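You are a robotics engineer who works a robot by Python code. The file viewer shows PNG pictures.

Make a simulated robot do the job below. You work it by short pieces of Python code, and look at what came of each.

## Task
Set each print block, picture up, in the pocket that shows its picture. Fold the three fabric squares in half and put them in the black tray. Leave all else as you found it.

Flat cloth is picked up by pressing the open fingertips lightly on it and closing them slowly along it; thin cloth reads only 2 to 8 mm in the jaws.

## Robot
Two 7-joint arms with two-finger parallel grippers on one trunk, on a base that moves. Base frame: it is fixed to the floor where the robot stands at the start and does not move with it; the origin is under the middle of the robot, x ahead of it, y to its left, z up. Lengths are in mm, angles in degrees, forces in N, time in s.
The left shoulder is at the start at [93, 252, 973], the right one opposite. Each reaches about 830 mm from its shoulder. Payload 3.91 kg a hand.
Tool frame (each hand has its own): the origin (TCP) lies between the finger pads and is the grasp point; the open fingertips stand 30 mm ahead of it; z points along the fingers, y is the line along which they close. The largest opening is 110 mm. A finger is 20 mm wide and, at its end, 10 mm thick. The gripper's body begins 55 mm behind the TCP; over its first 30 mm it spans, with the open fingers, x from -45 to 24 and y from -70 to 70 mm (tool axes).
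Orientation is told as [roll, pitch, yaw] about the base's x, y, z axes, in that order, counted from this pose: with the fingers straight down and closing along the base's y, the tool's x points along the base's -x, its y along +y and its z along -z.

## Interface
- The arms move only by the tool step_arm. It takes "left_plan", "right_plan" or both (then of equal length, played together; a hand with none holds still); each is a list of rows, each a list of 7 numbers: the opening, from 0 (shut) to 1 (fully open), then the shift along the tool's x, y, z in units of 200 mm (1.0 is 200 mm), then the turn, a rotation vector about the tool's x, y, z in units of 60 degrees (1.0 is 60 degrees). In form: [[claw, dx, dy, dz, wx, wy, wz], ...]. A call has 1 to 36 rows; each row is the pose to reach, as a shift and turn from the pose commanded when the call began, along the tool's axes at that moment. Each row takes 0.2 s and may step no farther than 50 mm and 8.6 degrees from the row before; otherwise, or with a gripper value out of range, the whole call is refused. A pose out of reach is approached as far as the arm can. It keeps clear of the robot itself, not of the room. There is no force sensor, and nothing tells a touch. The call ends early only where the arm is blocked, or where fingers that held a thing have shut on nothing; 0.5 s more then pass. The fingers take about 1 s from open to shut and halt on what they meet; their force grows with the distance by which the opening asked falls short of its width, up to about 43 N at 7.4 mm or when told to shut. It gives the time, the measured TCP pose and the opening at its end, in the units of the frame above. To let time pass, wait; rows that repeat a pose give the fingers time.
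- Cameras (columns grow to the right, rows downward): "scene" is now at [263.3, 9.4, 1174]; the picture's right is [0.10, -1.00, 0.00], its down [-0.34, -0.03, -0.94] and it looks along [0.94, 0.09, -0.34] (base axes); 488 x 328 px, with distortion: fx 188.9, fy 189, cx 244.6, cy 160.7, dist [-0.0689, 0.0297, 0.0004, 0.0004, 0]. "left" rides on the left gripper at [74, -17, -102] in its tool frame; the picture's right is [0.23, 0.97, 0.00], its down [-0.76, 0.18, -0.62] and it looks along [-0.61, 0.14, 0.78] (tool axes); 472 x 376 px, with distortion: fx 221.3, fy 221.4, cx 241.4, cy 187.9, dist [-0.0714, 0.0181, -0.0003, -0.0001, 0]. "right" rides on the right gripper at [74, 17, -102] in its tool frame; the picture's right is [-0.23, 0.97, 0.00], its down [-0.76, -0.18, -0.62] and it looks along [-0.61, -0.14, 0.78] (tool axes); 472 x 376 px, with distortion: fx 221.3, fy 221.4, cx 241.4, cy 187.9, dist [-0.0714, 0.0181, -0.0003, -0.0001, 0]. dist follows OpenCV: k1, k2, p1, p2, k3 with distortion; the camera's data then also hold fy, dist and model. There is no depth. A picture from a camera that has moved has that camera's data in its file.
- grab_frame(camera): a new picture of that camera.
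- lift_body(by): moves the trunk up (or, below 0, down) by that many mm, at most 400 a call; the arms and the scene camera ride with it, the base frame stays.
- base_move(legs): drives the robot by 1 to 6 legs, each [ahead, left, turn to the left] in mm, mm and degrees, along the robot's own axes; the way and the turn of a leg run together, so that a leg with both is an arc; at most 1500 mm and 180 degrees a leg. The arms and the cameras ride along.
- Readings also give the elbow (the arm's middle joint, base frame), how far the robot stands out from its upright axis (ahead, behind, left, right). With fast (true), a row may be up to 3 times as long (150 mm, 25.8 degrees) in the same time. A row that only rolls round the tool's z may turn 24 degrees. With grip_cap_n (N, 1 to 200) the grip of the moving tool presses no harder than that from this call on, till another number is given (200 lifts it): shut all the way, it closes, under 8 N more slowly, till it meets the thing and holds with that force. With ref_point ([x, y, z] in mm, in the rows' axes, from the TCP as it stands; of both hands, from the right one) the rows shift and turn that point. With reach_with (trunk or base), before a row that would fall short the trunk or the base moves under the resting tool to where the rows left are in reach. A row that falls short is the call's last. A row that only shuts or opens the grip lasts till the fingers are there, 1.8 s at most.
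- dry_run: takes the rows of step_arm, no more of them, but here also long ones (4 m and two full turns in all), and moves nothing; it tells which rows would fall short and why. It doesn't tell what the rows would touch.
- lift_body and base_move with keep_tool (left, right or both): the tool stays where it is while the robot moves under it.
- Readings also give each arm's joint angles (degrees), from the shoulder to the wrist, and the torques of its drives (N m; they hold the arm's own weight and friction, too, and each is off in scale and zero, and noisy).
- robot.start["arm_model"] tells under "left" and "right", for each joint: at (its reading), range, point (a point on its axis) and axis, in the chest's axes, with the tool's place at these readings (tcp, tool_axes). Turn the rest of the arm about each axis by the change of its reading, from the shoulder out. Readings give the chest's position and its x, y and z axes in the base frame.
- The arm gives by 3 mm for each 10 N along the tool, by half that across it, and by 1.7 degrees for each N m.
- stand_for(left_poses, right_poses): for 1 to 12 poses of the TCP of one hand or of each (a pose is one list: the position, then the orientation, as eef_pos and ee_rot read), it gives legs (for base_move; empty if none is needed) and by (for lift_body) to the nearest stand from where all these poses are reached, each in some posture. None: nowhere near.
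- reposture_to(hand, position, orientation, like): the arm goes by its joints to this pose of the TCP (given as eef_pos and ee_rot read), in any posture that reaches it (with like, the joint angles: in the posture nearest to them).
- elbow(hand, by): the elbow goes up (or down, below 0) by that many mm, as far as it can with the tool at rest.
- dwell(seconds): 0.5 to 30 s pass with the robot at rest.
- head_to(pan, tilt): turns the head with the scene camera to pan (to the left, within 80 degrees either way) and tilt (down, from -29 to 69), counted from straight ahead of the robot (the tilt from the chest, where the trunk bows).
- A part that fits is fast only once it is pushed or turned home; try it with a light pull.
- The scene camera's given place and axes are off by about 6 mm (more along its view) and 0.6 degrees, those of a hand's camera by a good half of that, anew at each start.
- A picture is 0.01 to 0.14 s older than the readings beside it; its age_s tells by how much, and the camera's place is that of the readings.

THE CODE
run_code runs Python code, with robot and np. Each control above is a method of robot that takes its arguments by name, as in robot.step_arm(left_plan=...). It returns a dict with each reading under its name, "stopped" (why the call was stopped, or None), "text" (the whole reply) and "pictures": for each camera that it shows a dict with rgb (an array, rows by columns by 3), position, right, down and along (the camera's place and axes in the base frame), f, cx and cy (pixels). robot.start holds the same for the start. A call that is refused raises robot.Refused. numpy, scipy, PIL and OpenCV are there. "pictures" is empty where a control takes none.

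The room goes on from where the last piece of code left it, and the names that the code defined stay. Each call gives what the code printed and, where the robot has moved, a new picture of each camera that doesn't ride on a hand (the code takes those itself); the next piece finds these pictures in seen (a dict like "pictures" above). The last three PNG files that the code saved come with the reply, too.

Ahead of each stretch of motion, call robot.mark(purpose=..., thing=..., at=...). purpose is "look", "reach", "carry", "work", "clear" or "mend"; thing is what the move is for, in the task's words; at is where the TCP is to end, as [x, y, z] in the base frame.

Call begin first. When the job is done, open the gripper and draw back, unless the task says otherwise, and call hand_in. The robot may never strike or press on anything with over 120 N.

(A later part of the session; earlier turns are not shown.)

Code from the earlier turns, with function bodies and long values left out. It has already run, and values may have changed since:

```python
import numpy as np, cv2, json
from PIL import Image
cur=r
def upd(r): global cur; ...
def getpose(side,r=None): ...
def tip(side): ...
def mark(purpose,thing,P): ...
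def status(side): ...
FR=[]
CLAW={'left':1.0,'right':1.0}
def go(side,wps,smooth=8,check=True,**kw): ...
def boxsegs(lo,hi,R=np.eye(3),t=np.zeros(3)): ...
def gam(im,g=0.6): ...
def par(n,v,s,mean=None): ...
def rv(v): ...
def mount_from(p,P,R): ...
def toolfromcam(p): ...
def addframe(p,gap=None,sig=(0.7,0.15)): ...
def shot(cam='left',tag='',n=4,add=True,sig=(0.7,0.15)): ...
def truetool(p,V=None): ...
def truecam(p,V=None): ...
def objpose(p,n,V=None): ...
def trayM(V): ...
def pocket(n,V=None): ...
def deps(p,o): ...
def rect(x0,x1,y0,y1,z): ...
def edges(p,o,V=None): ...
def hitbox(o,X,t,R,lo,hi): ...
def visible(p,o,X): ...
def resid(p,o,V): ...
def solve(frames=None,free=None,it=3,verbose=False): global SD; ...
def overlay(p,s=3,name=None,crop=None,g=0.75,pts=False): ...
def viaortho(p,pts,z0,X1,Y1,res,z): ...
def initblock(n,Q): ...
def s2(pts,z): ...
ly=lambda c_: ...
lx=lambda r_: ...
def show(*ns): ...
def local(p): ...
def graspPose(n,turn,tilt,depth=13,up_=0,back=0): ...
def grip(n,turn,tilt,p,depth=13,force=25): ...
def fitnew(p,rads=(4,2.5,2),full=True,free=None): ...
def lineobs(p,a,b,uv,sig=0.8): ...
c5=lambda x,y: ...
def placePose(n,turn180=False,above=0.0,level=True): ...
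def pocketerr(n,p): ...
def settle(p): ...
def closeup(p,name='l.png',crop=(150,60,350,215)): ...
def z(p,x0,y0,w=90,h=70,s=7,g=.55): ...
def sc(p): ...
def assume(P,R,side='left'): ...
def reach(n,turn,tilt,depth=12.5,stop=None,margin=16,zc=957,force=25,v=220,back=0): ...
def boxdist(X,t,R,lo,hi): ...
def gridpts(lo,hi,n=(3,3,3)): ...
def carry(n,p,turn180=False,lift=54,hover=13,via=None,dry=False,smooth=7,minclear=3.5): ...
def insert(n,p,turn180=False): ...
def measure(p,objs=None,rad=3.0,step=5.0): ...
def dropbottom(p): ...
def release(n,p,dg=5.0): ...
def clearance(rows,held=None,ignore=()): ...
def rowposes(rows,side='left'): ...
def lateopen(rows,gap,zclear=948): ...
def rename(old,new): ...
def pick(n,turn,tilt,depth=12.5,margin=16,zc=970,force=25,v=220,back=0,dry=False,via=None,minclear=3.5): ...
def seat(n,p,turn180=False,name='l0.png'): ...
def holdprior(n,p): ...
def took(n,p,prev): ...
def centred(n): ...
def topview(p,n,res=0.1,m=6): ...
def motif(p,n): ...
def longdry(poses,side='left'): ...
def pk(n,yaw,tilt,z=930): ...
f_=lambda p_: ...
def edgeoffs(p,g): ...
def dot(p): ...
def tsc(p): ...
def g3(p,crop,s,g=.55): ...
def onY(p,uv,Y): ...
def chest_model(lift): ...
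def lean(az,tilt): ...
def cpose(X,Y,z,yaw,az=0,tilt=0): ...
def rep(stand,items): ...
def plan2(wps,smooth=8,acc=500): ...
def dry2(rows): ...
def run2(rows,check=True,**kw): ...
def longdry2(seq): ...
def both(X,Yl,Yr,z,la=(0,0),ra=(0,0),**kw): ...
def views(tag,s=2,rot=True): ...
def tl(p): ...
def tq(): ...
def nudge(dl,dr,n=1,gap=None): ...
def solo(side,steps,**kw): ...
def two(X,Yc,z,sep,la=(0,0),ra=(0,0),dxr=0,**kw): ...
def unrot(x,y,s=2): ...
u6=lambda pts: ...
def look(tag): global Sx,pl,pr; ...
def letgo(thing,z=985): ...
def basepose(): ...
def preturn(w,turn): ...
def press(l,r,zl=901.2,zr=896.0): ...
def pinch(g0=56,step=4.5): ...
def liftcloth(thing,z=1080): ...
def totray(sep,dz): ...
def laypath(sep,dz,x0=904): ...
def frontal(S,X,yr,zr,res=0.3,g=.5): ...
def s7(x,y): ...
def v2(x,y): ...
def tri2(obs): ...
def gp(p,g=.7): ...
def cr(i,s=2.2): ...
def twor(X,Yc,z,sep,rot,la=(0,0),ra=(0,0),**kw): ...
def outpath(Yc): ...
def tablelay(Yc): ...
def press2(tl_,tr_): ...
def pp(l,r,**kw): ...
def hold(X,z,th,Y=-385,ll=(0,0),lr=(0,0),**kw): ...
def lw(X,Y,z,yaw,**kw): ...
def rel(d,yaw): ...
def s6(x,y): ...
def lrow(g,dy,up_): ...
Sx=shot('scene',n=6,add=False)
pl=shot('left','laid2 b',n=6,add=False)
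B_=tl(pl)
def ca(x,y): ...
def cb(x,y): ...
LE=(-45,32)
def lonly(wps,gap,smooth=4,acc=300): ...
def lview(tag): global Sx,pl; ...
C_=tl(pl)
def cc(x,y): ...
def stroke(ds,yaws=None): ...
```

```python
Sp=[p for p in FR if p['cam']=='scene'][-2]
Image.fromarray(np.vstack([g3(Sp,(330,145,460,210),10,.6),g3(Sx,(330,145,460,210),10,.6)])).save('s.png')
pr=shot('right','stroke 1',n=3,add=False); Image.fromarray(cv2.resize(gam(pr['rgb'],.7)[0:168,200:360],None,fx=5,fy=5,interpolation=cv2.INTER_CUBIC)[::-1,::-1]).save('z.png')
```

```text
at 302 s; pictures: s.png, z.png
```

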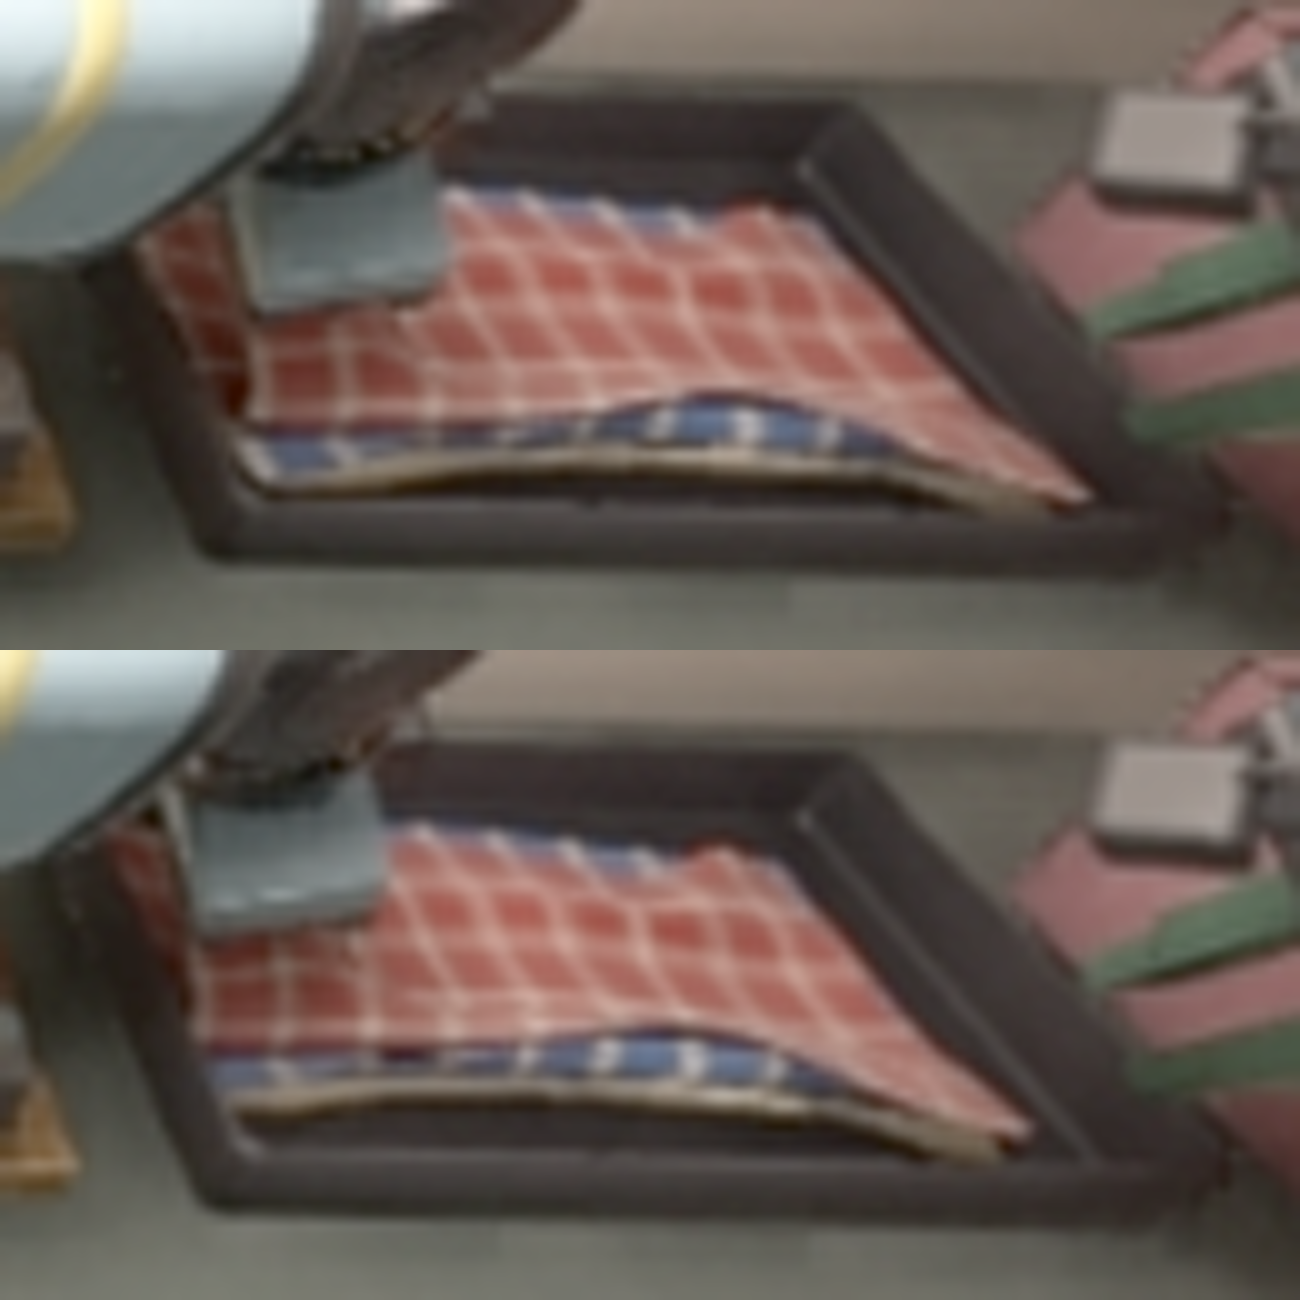

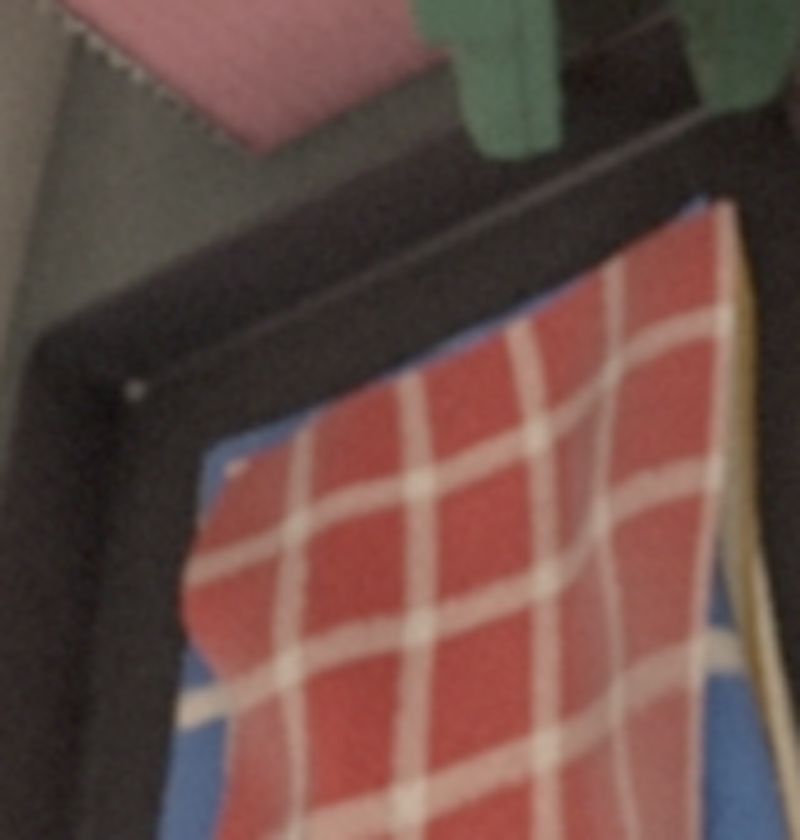

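```python
Lp=getpose('left')
def rplan(wps,gap,smooth=4,acc=300):
    CLAW['right']=gap/110
    return plan2([dict(left=getpose('left'),right=cpose(X,Y,z_,yaw,*le),v=v) for X,Y,z_,yaw,le,v in wps],smooth,acc)['right']
old=CLAW['right']
for az,t in [(-15,28),(-15,32),(-20,32),(-10,34)]:
    rr=rplan([(810,-652,968,az-15,(az,t),230),(831,-645,940,az,(az,t),120),(833,-645,922,az,(az,t),60),(833,-645,906.5,az,(az,t),25)],80)
    print(az,t,len(rr),robot.dry_run(right_plan=rr)['text'][:250])
CLAW['right']=old
```

```text
-15 28 18 every row is in reach
-15 32 18 every row is in reach
-20 32 18 every row is in reach
-10 34 19 every row is in reach
at 302 s; pictures: scene
```

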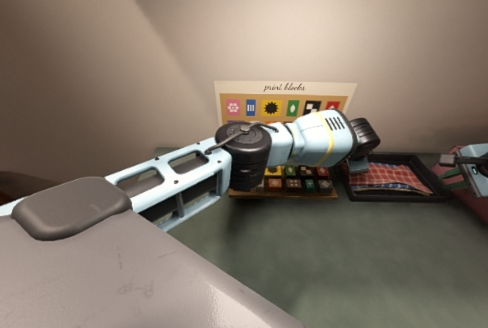

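```python
az,t=-15,28
rr=rplan([(810,-652,968,az-15,(az,t),230),(831,-645,940,az,(az,t),120),(833,-645,922,az,(az,t),60),(833,-645,906.5,az,(az,t),25)],80)
R0=getpose('left')[1]
ll=[[float(x) for x in [0]+list(R0.T@(np.array([-11,-15,0.])*f_)/200)+[0,0,0]] for f_ in ([0.12,0.4,0.7,0.92]+[1]*(len(rr)-4))]
mark('mend','red fabric square',cpose(833,-645,906.5,az,az,t)[0])
run2(dict(left=ll,right=rr)); tq(); print('right off',tip('right')-[833,-645,906.5])
lview('anchored'); pr=shot('right','anchored',n=3,add=False)
Image.fromarray(np.hstack([cv2.resize(gam(pr['rgb'],.65)[40:240],None,fx=3,fy=3,interpolation=cv2.INTER_CUBIC)[::-1,::-1]])).save('v.png')
```

```text
left t 305.6 tip [ 872.4 -530.1  915.7] rpy [ 23.7 -21.9 -94.6] gap 0.0 q [101.1, -13.1, -92.3, 28.5, 70.2, -53.9, -14.0] elbow [ 657. -174. 1146.] chest [318.9, -83.7, 1203.3]
right t 305.6 tip [ 833.8 -645.   909.6] rpy [ -0.1 -28.1 -14.7] gap 79.9 q [103.6, 22.0, -95.7, 54.3, -101.7, 53.8, -155.6] elbow [ 430. -615. 1157.] chest [318.9, -83.7, 1203.3]
left [20.96, -1.06, 4.44, 0.34, 0.05, 0.16, -0.02]
right [20.18, -0.79, 4.65, 0.48, 0.05, -0.08, 0.1]
right off [ 0.83 -0.05  3.14]
at 306 s; pictures: scene, z.png, v.png
```

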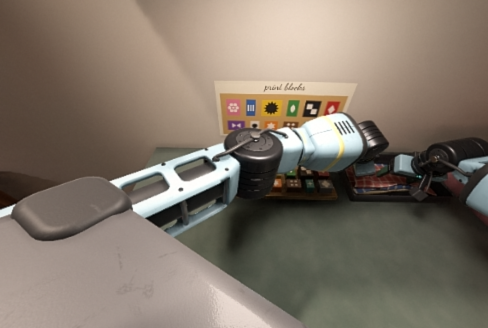

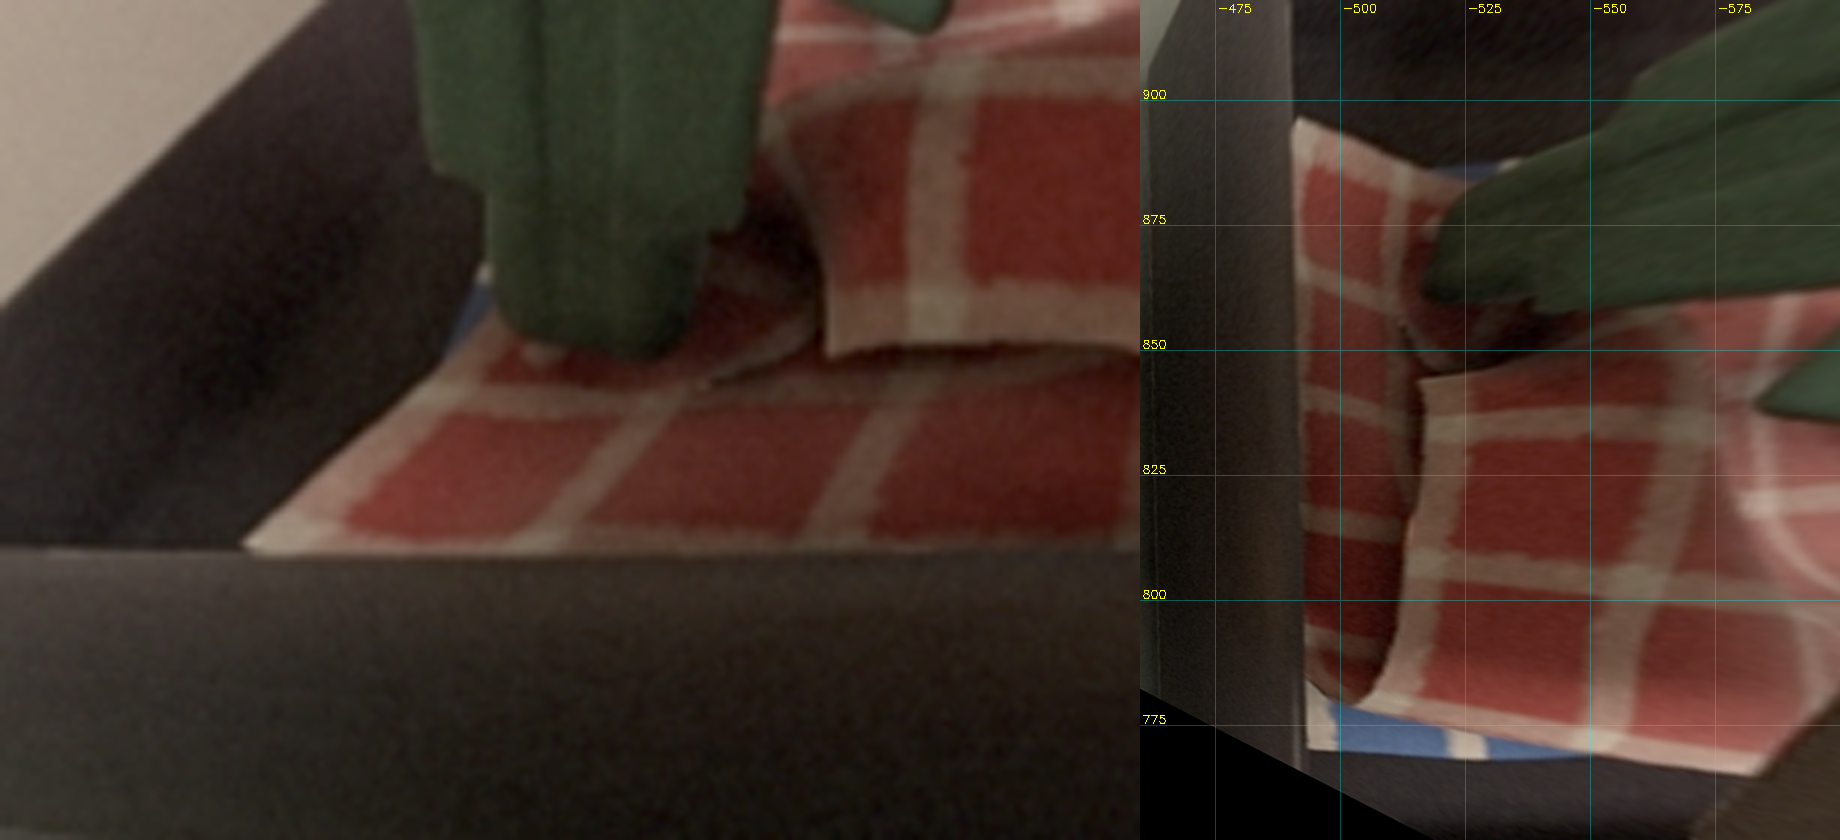

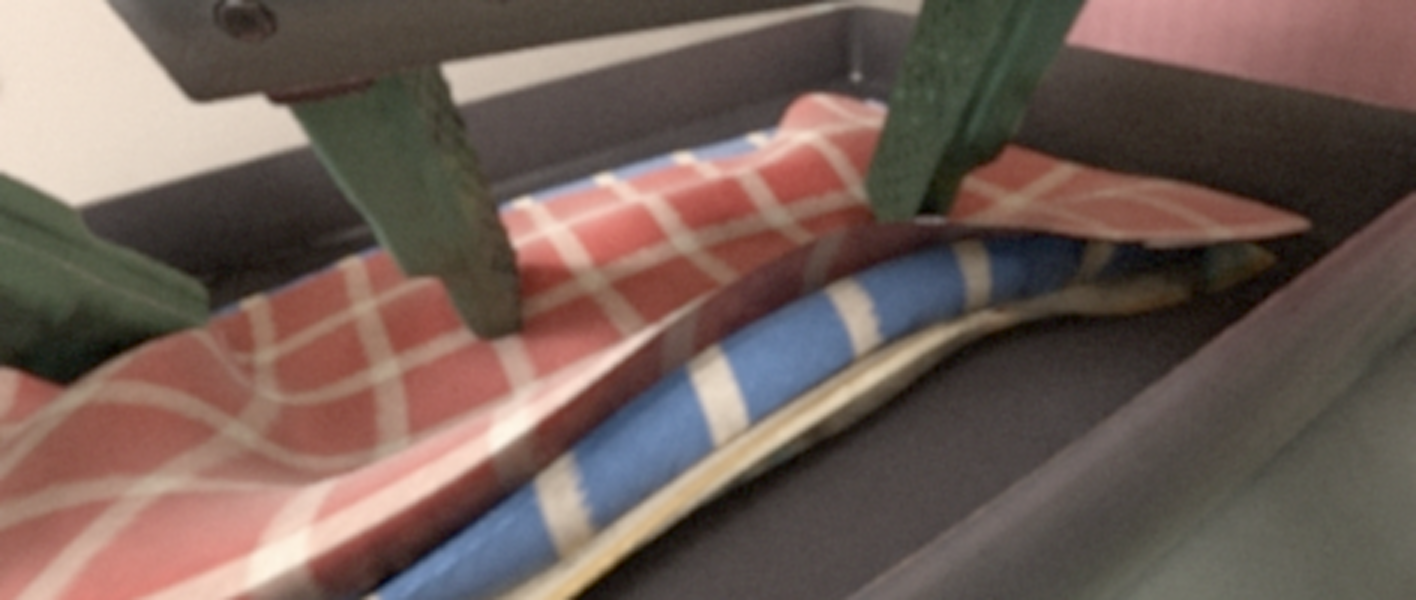

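```python
mark('mend','red fabric square',cpose(891,-500,916,-90,*LE)[0])
stroke([(1,1.5,0.5),(4.5,6,0.6),(8.5,11.5,0.6),(11,15,0.6)]); status('right'); lview('stroke 2'); pr=shot('right','stroke 2',n=3,add=False)
Image.fromarray(np.hstack([cv2.resize(gam(pr['rgb'],.65)[40:240],None,fx=3,fy=3,interpolation=cv2.INTER_CUBIC)[::-1,::-1]])).save('v.png')
```

```text
left t 306.8 tip [ 883.5 -514.7  916.2] rpy [ 23.7 -21.9 -94.6] gap 0.0 q [101.3, -8.6, -92.2, 34.4, 69.2, -54.4, -12.4] elbow [ 676. -155. 1146.] chest [318.8, -83.8, 1203.2]
[21.68, -0.27, 5.29, -0.79, -0.16, 0.12, -0.14]
right t 306.8 tip [ 833.7 -645.   909.6] rpy [ -0.2 -28.1 -14.7] gap 79.9 q [103.6, 21.9, -95.7, 54.4, -101.7, 53.9, -155.6] elbow [ 430. -615. 1157.] chest [318.8, -83.8, 1203.2]
at 307 s; pictures: scene, z.png, v.png
```

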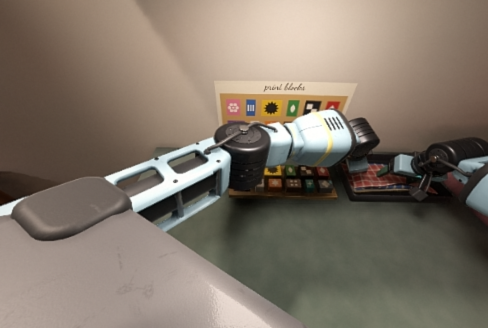

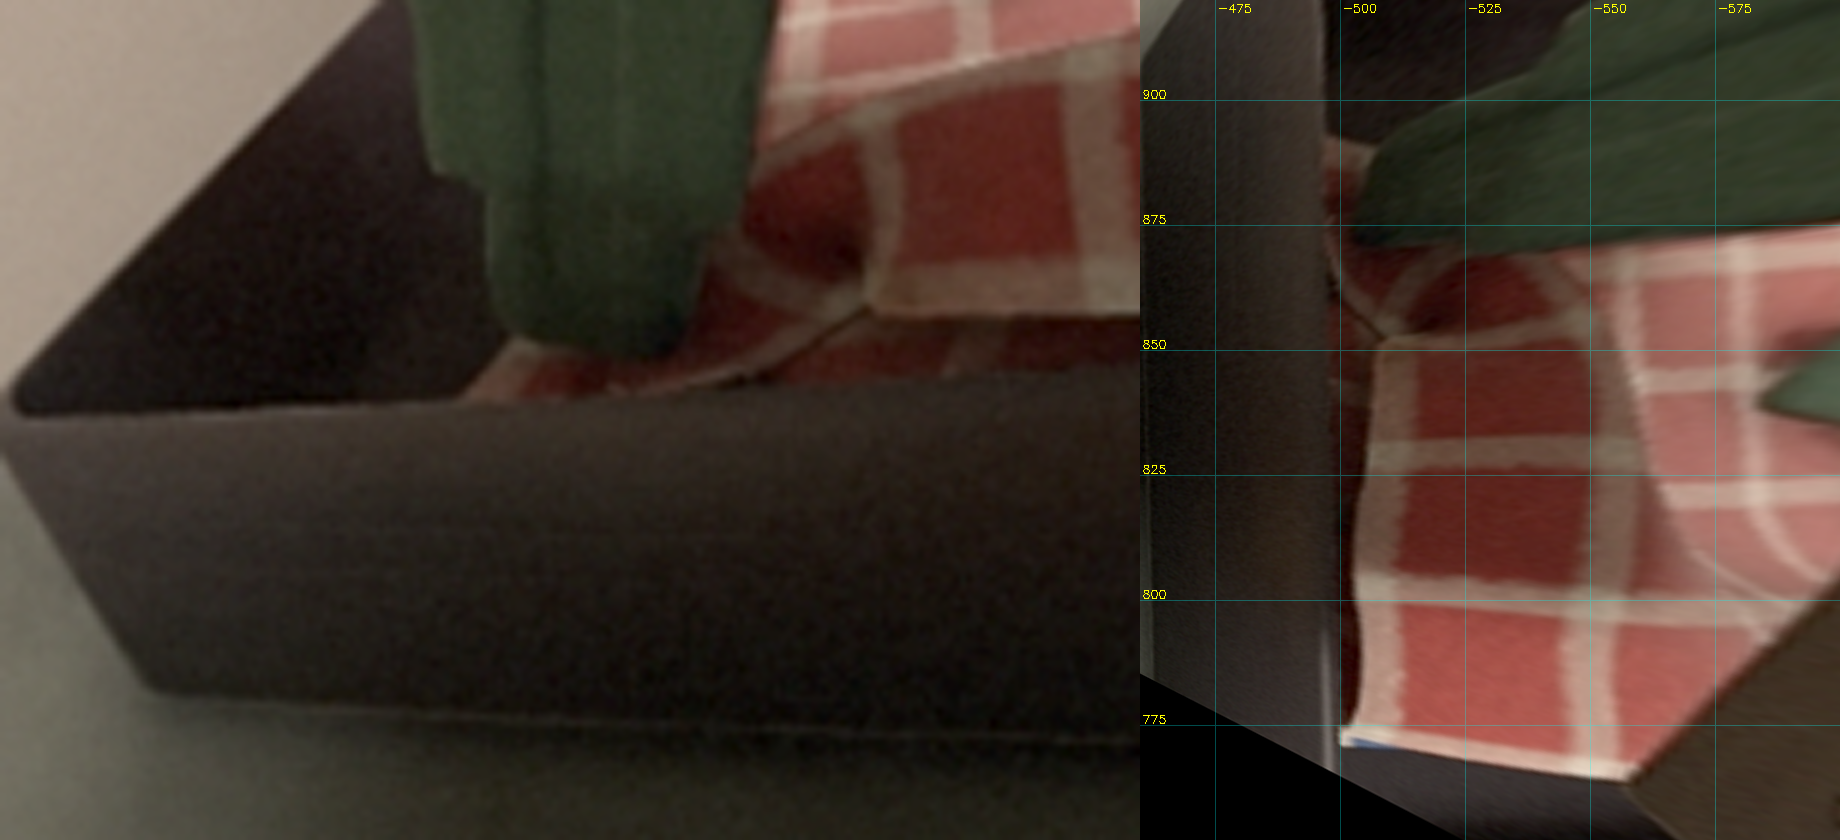

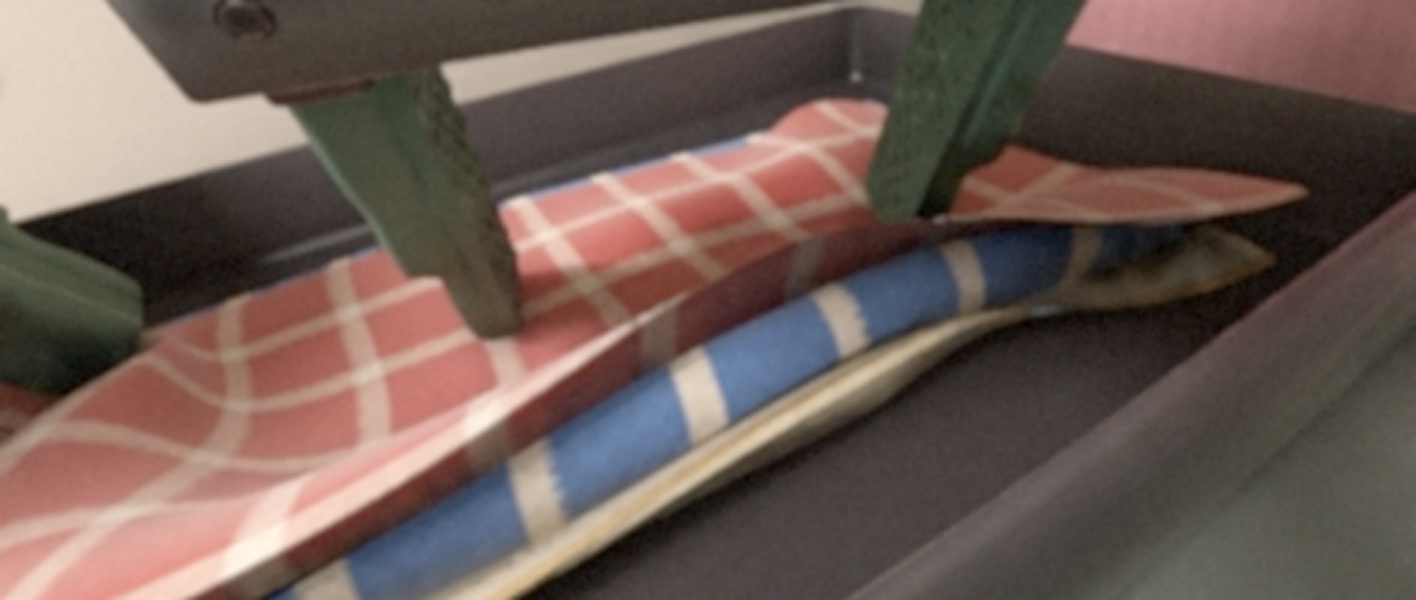

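```python
stroke([(1.5,0.6,0),(6,2.4,0),(11.5,4.6,0),(15,6,0)]); lview('stroke 3'); pr=shot('right','stroke 3',n=3,add=False)
Image.fromarray(np.hstack([cv2.resize(gam(pr['rgb'],.65)[40:240],None,fx=3,fy=3,interpolation=cv2.INTER_CUBIC)[::-1,::-1]])).save('v.png')
```

```text
left t 308.1 tip [ 897.6 -509.6  916.1] rpy [ 23.6 -22.  -94.6] gap 0.0 q [101.0, -9.3, -90.8, 30.0, 70.6, -53.7, -16.9] elbow [ 673. -158. 1145.] chest [318.9, -83.8, 1203.2]
[22.44, 0.17, 4.59, -0.4, -0.19, 0.29, -0.16]
at 308 s; pictures: scene, z.png, v.png
```

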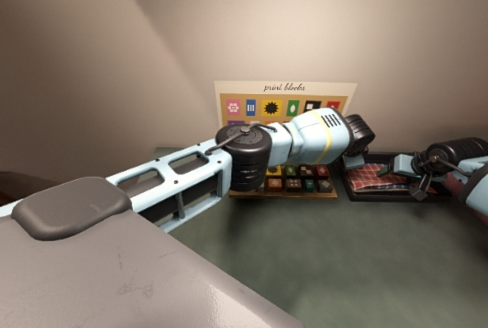

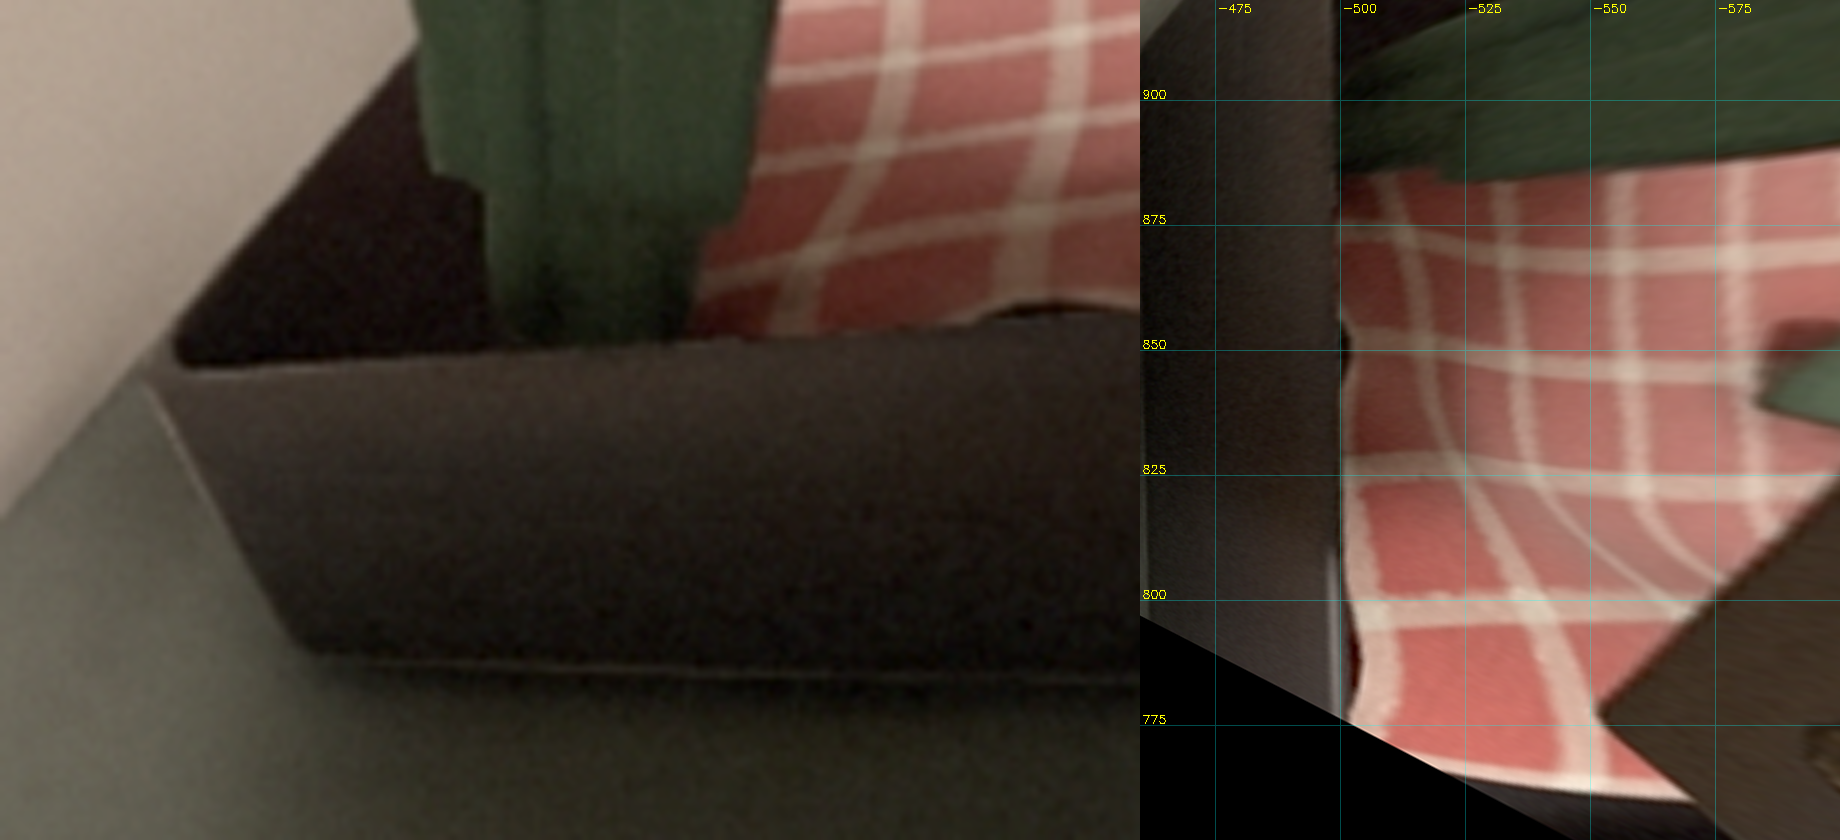

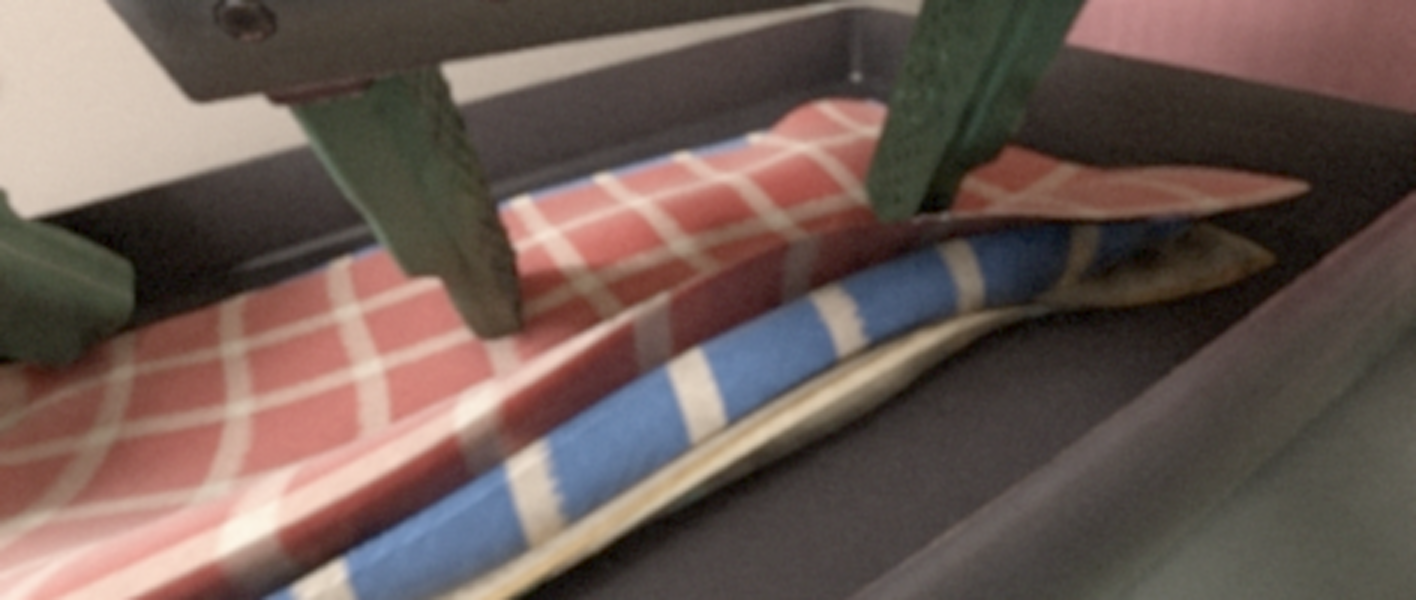

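```python
Pl,Rl=getpose('left'); Pr,Rr=getpose('right'); CLAW['left']=0; CLAW['right']=80/110
w=[dict(left=(Pl+[0,0,14],Rl),right=(Pr+[0,0,16],Rr),v=40),dict(left=(Pl+[-14,4,50],Rl),right=(Pr+[-10,0,52],Rr),v=110),dict(left=cpose(815,-490,1010,-90,-40,24),right=cpose(775,-635,1005,-15,-15,16),v=170)]
rows=plan2(w,4); n=len(rows['left'])
for i,r_ in enumerate(rows['left']):
    if i>=n-3: r_[0]=60/110
mark('clear','red fabric square',w[-1]['left'][0]); run2(rows)
pl=shot('left','final near',n=5,add=False); pr=shot('right','final near',n=5,add=False); Sx=shot('scene',n=3,add=False)
Image.fromarray(np.hstack([cv2.resize(gam(p_['rgb'],.7)[20:270,60:420],None,fx=2.6,fy=2.6,interpolation=cv2.INTER_CUBIC)[::-1,::-1] for p_ in (pl,pr)])).save('v.png')
Image.fromarray(g3(Sx,(330,140,460,215),10,.65)).save('s.png')
```

```text
left t 310.2 tip [ 815.5 -490.3 1009. ] rpy [ 19.2 -15.2 -92.8] gap 59.6 q [113.3, -2.1, -93.2, 57.7, 75.9, -72.9, 0.2] elbow [ 702. -127. 1213.] chest [319.9, -84.5, 1203.0]
right t 310.2 tip [ 774.7 -635.4 1003. ] rpy [  0.3 -16.  -15.3] gap 79.9 q [113.7, 27.5, -93.6, 64.2, -92.7, 75.1, -155.1] elbow [ 409. -638. 1214.] chest [319.9, -84.5, 1203.0]
at 310 s; pictures: scene, v.png, s.png
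```

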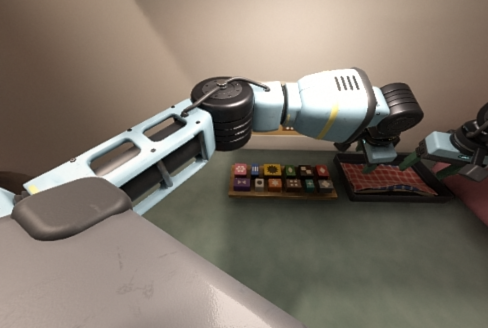

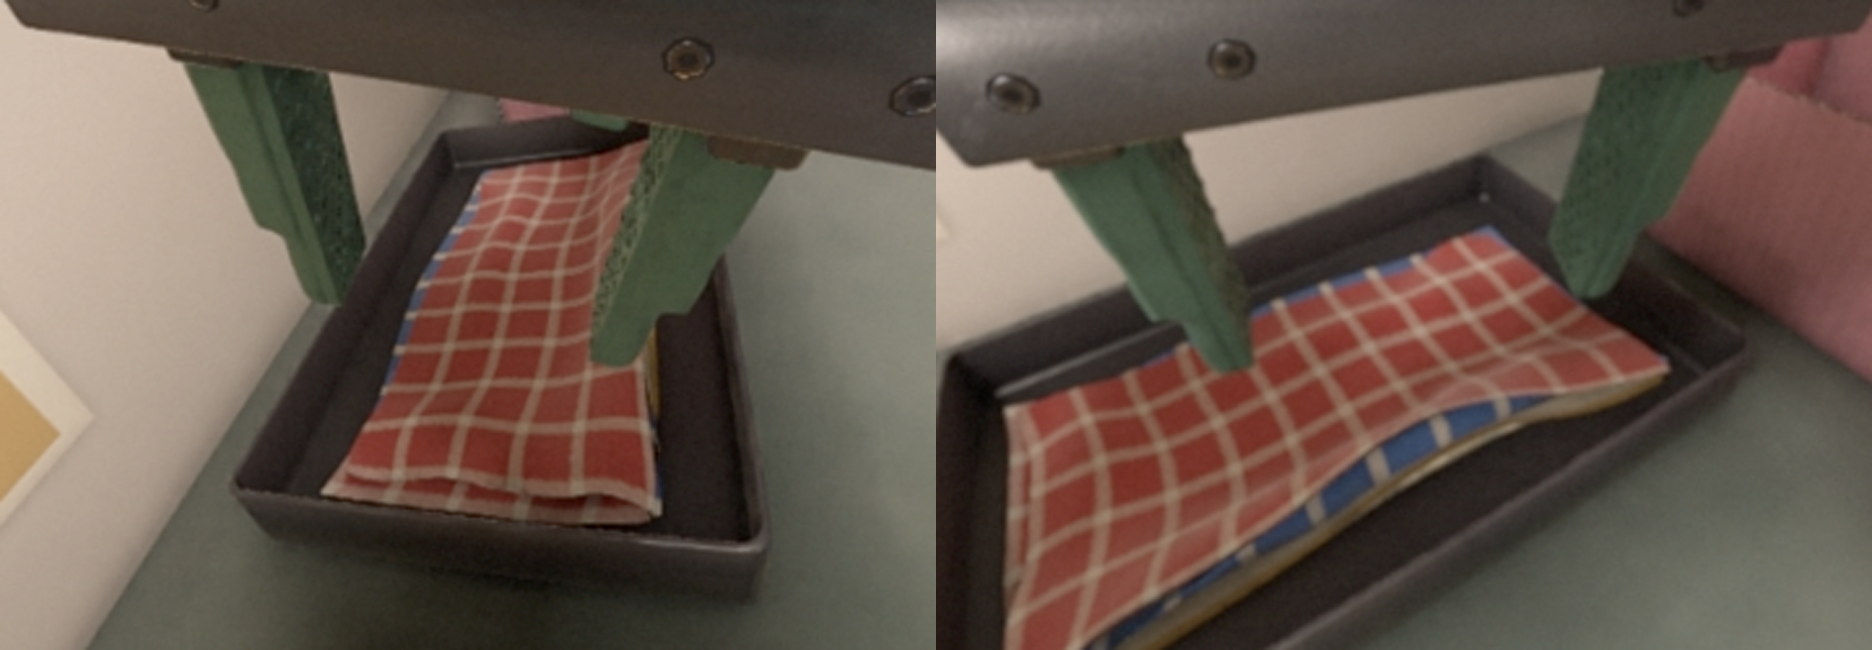

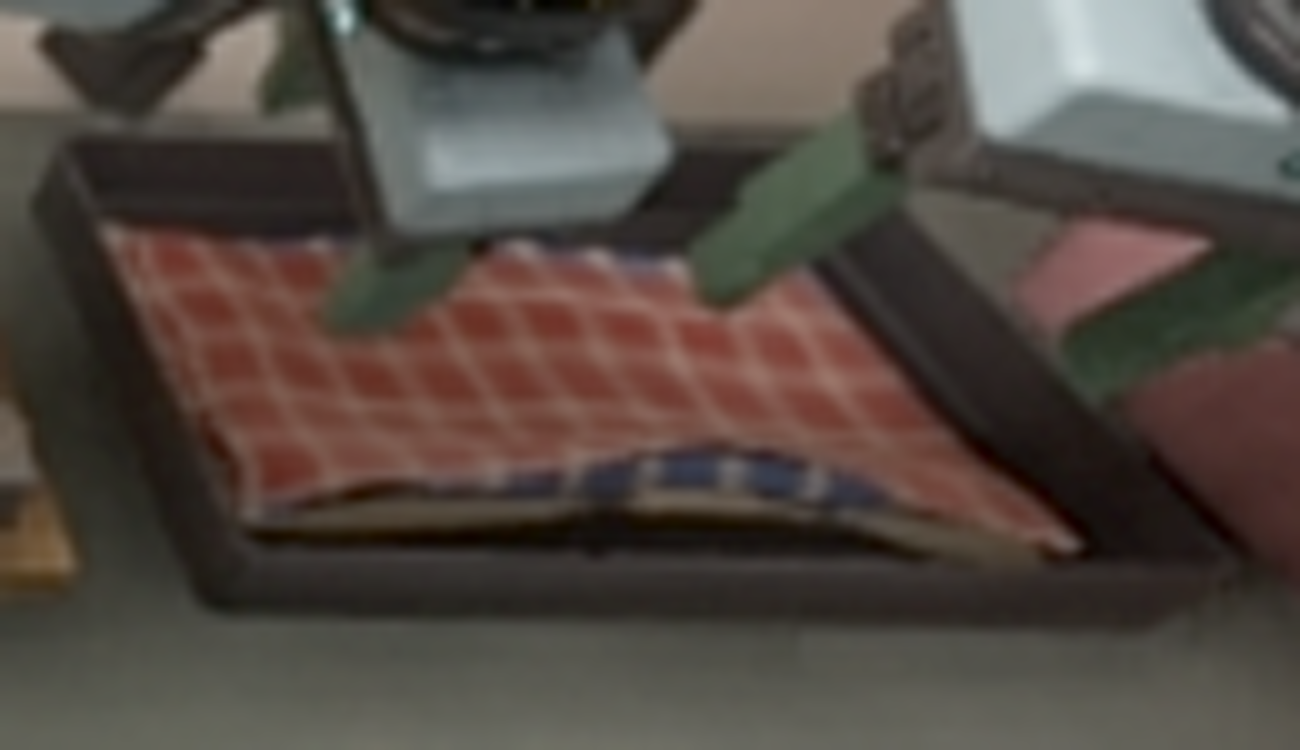

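```python
w=[dict(left=cpose(730,-400,1045,-90,-35,14),right=cpose(700,-610,1035,-15,-10,10),v=230,gap=100),dict(left=cpose(600,-90,1045,-80),right=cpose(580,-560,1040,-15),v=230)]
rows=plan2(w,14); print(len(rows['left']))
mark('clear','black tray',w[-1]['left'][0]); run2(rows)
Sx=shot('scene',n=8,add=False); pl=shot('left','end',n=5,add=False); pr=shot('right','end',n=5,add=False)
Image.fromarray(g3(Sx,(205,70,470,215),6,.7)).save('s.png')
Image.fromarray(np.hstack([cv2.resize(gam(p_['rgb'],.75)[:290],None,fx=2,fy=2,interpolation=cv2.INTER_CUBIC)[::-1,::-1] for p_ in (pl,pr)])).save('v.png')
```

```text
13
Traceback (most recent call last):
  File "code141", line 3, in <module>
    mark('clear','black tray',w[-1]['left'][0]); run2(rows)
                                                 ~~~~^^^^^^
  File "code65", line 29, in run2
    t_=dry2(rows); assert 'short' not in t_ and 'every row' in t_,t_
                          ^^^^^^^^^^^^^^^^^^^^^^^^^^^^^^^^^^^^^^^
AssertionError: left hand would fall short: row 12, 13 (row 12: joint 4 at its end (1 is at the shoulder); short by 9.0 mm and 0.0 degrees; the last pose is in reach with the trunk moved by 50.0 mm; with reach_with the robot looks for a place from which the rows are in reach)
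at 310 s; pictures: scene
```

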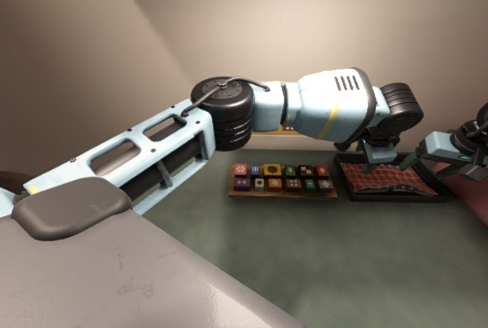

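```python
w=[dict(left=cpose(740,-400,1045,-90,-35,14),right=cpose(700,-610,1035,-15,-10,10),v=230,gap=100),dict(left=cpose(660,-70,1050,-80),right=cpose(580,-570,1040,-15),v=230)]
rows=plan2(w,14); print(len(rows['left']))
mark('clear','black tray',w[-1]['left'][0]); run2(rows)
Sx=shot('scene',n=8,add=False); pl=shot('left','end',n=5,add=False); pr=shot('right','end',n=5,add=False)
Image.fromarray(g3(Sx,(205,70,470,215),6,.7)).save('s.png')
Image.fromarray(np.hstack([cv2.resize(gam(p_['rgb'],.75)[:290],None,fx=2,fy=2,interpolation=cv2.INTER_CUBIC)[::-1,::-1] for p_ in (pl,pr)])).save('v.png')
```

```text
13
left t 313.2 tip [ 659.6  -69.3 1052. ] rpy [ -0.3   0.2 -80. ] gap 99.5 q [119.4, 62.3, -83.1, 139.4, 104.8, -96.5, 26.0] elbow [ 717.  231. 1230.] chest [319.8, -84.1, 1203.5]
right t 313.2 tip [ 579.4 -569.9 1039.2] rpy [ -0.1   0.  -15.1] gap 100.0 q [122.0, 48.5, -94.8, 106.0, -81.3, 92.0, -135.4] elbow [ 298. -696. 1245.] chest [319.8, -84.1, 1203.5]
at 313 s; pictures: scene, s.png, v.png
```

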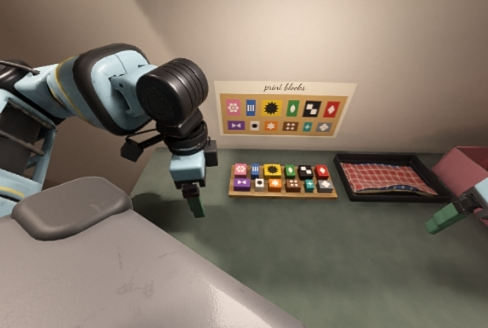

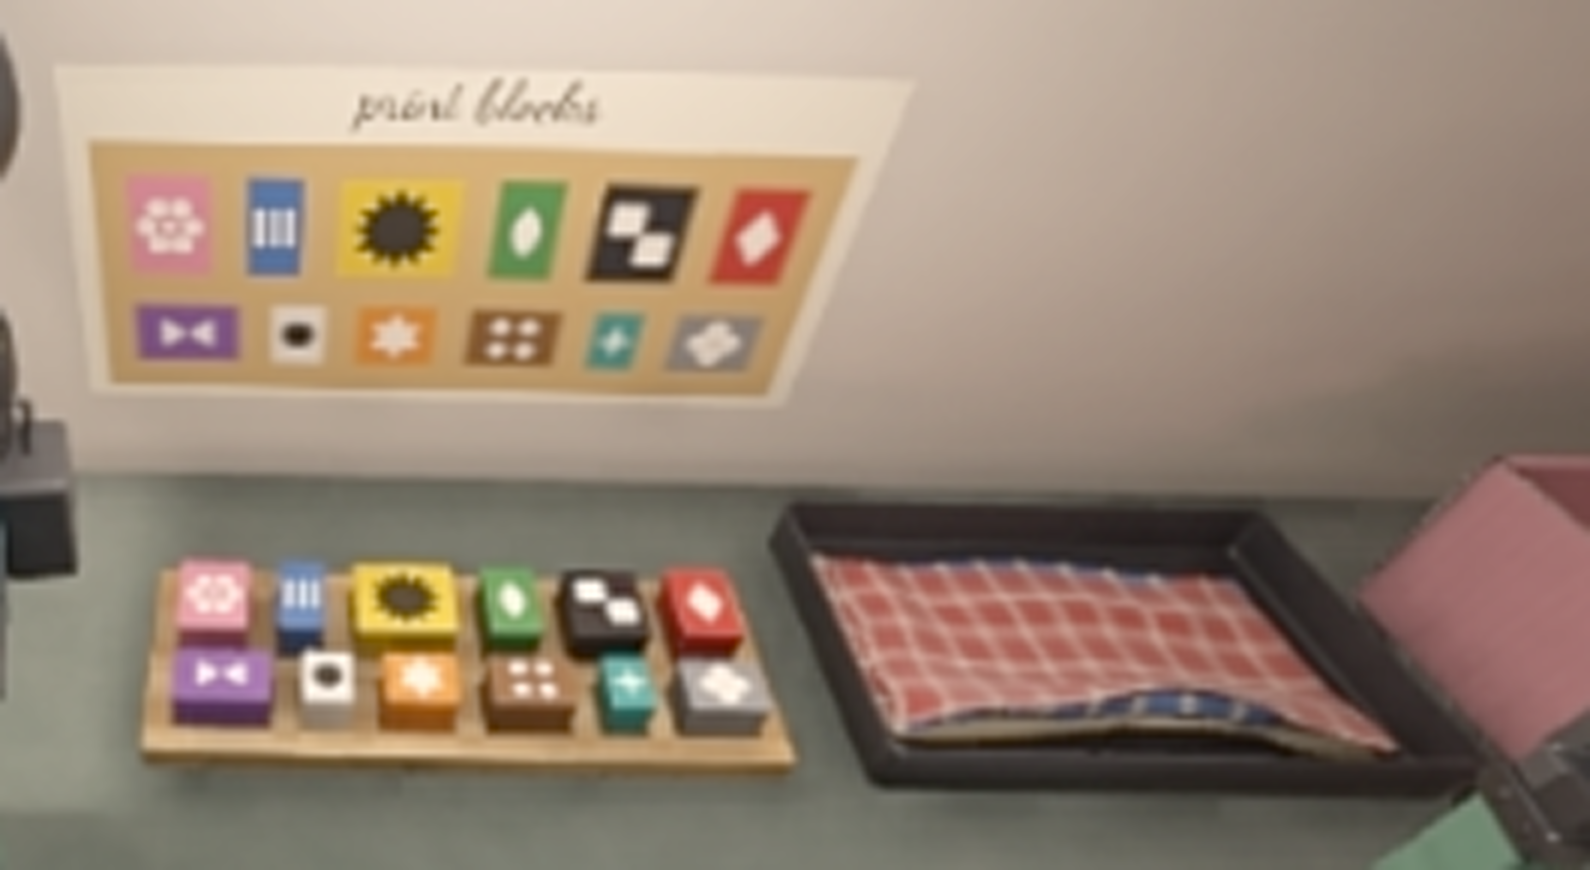

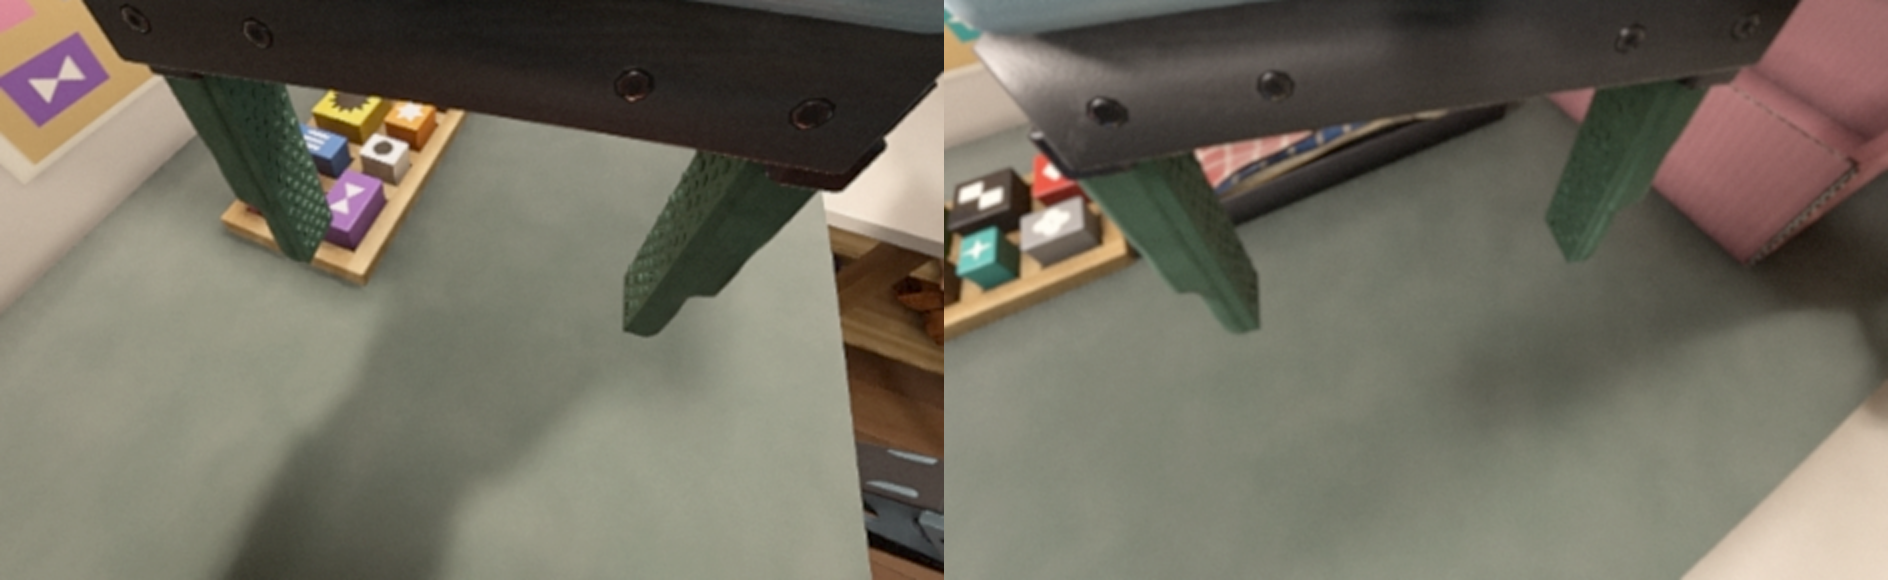

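Request:
hand_in()

```text
Handed in.
```

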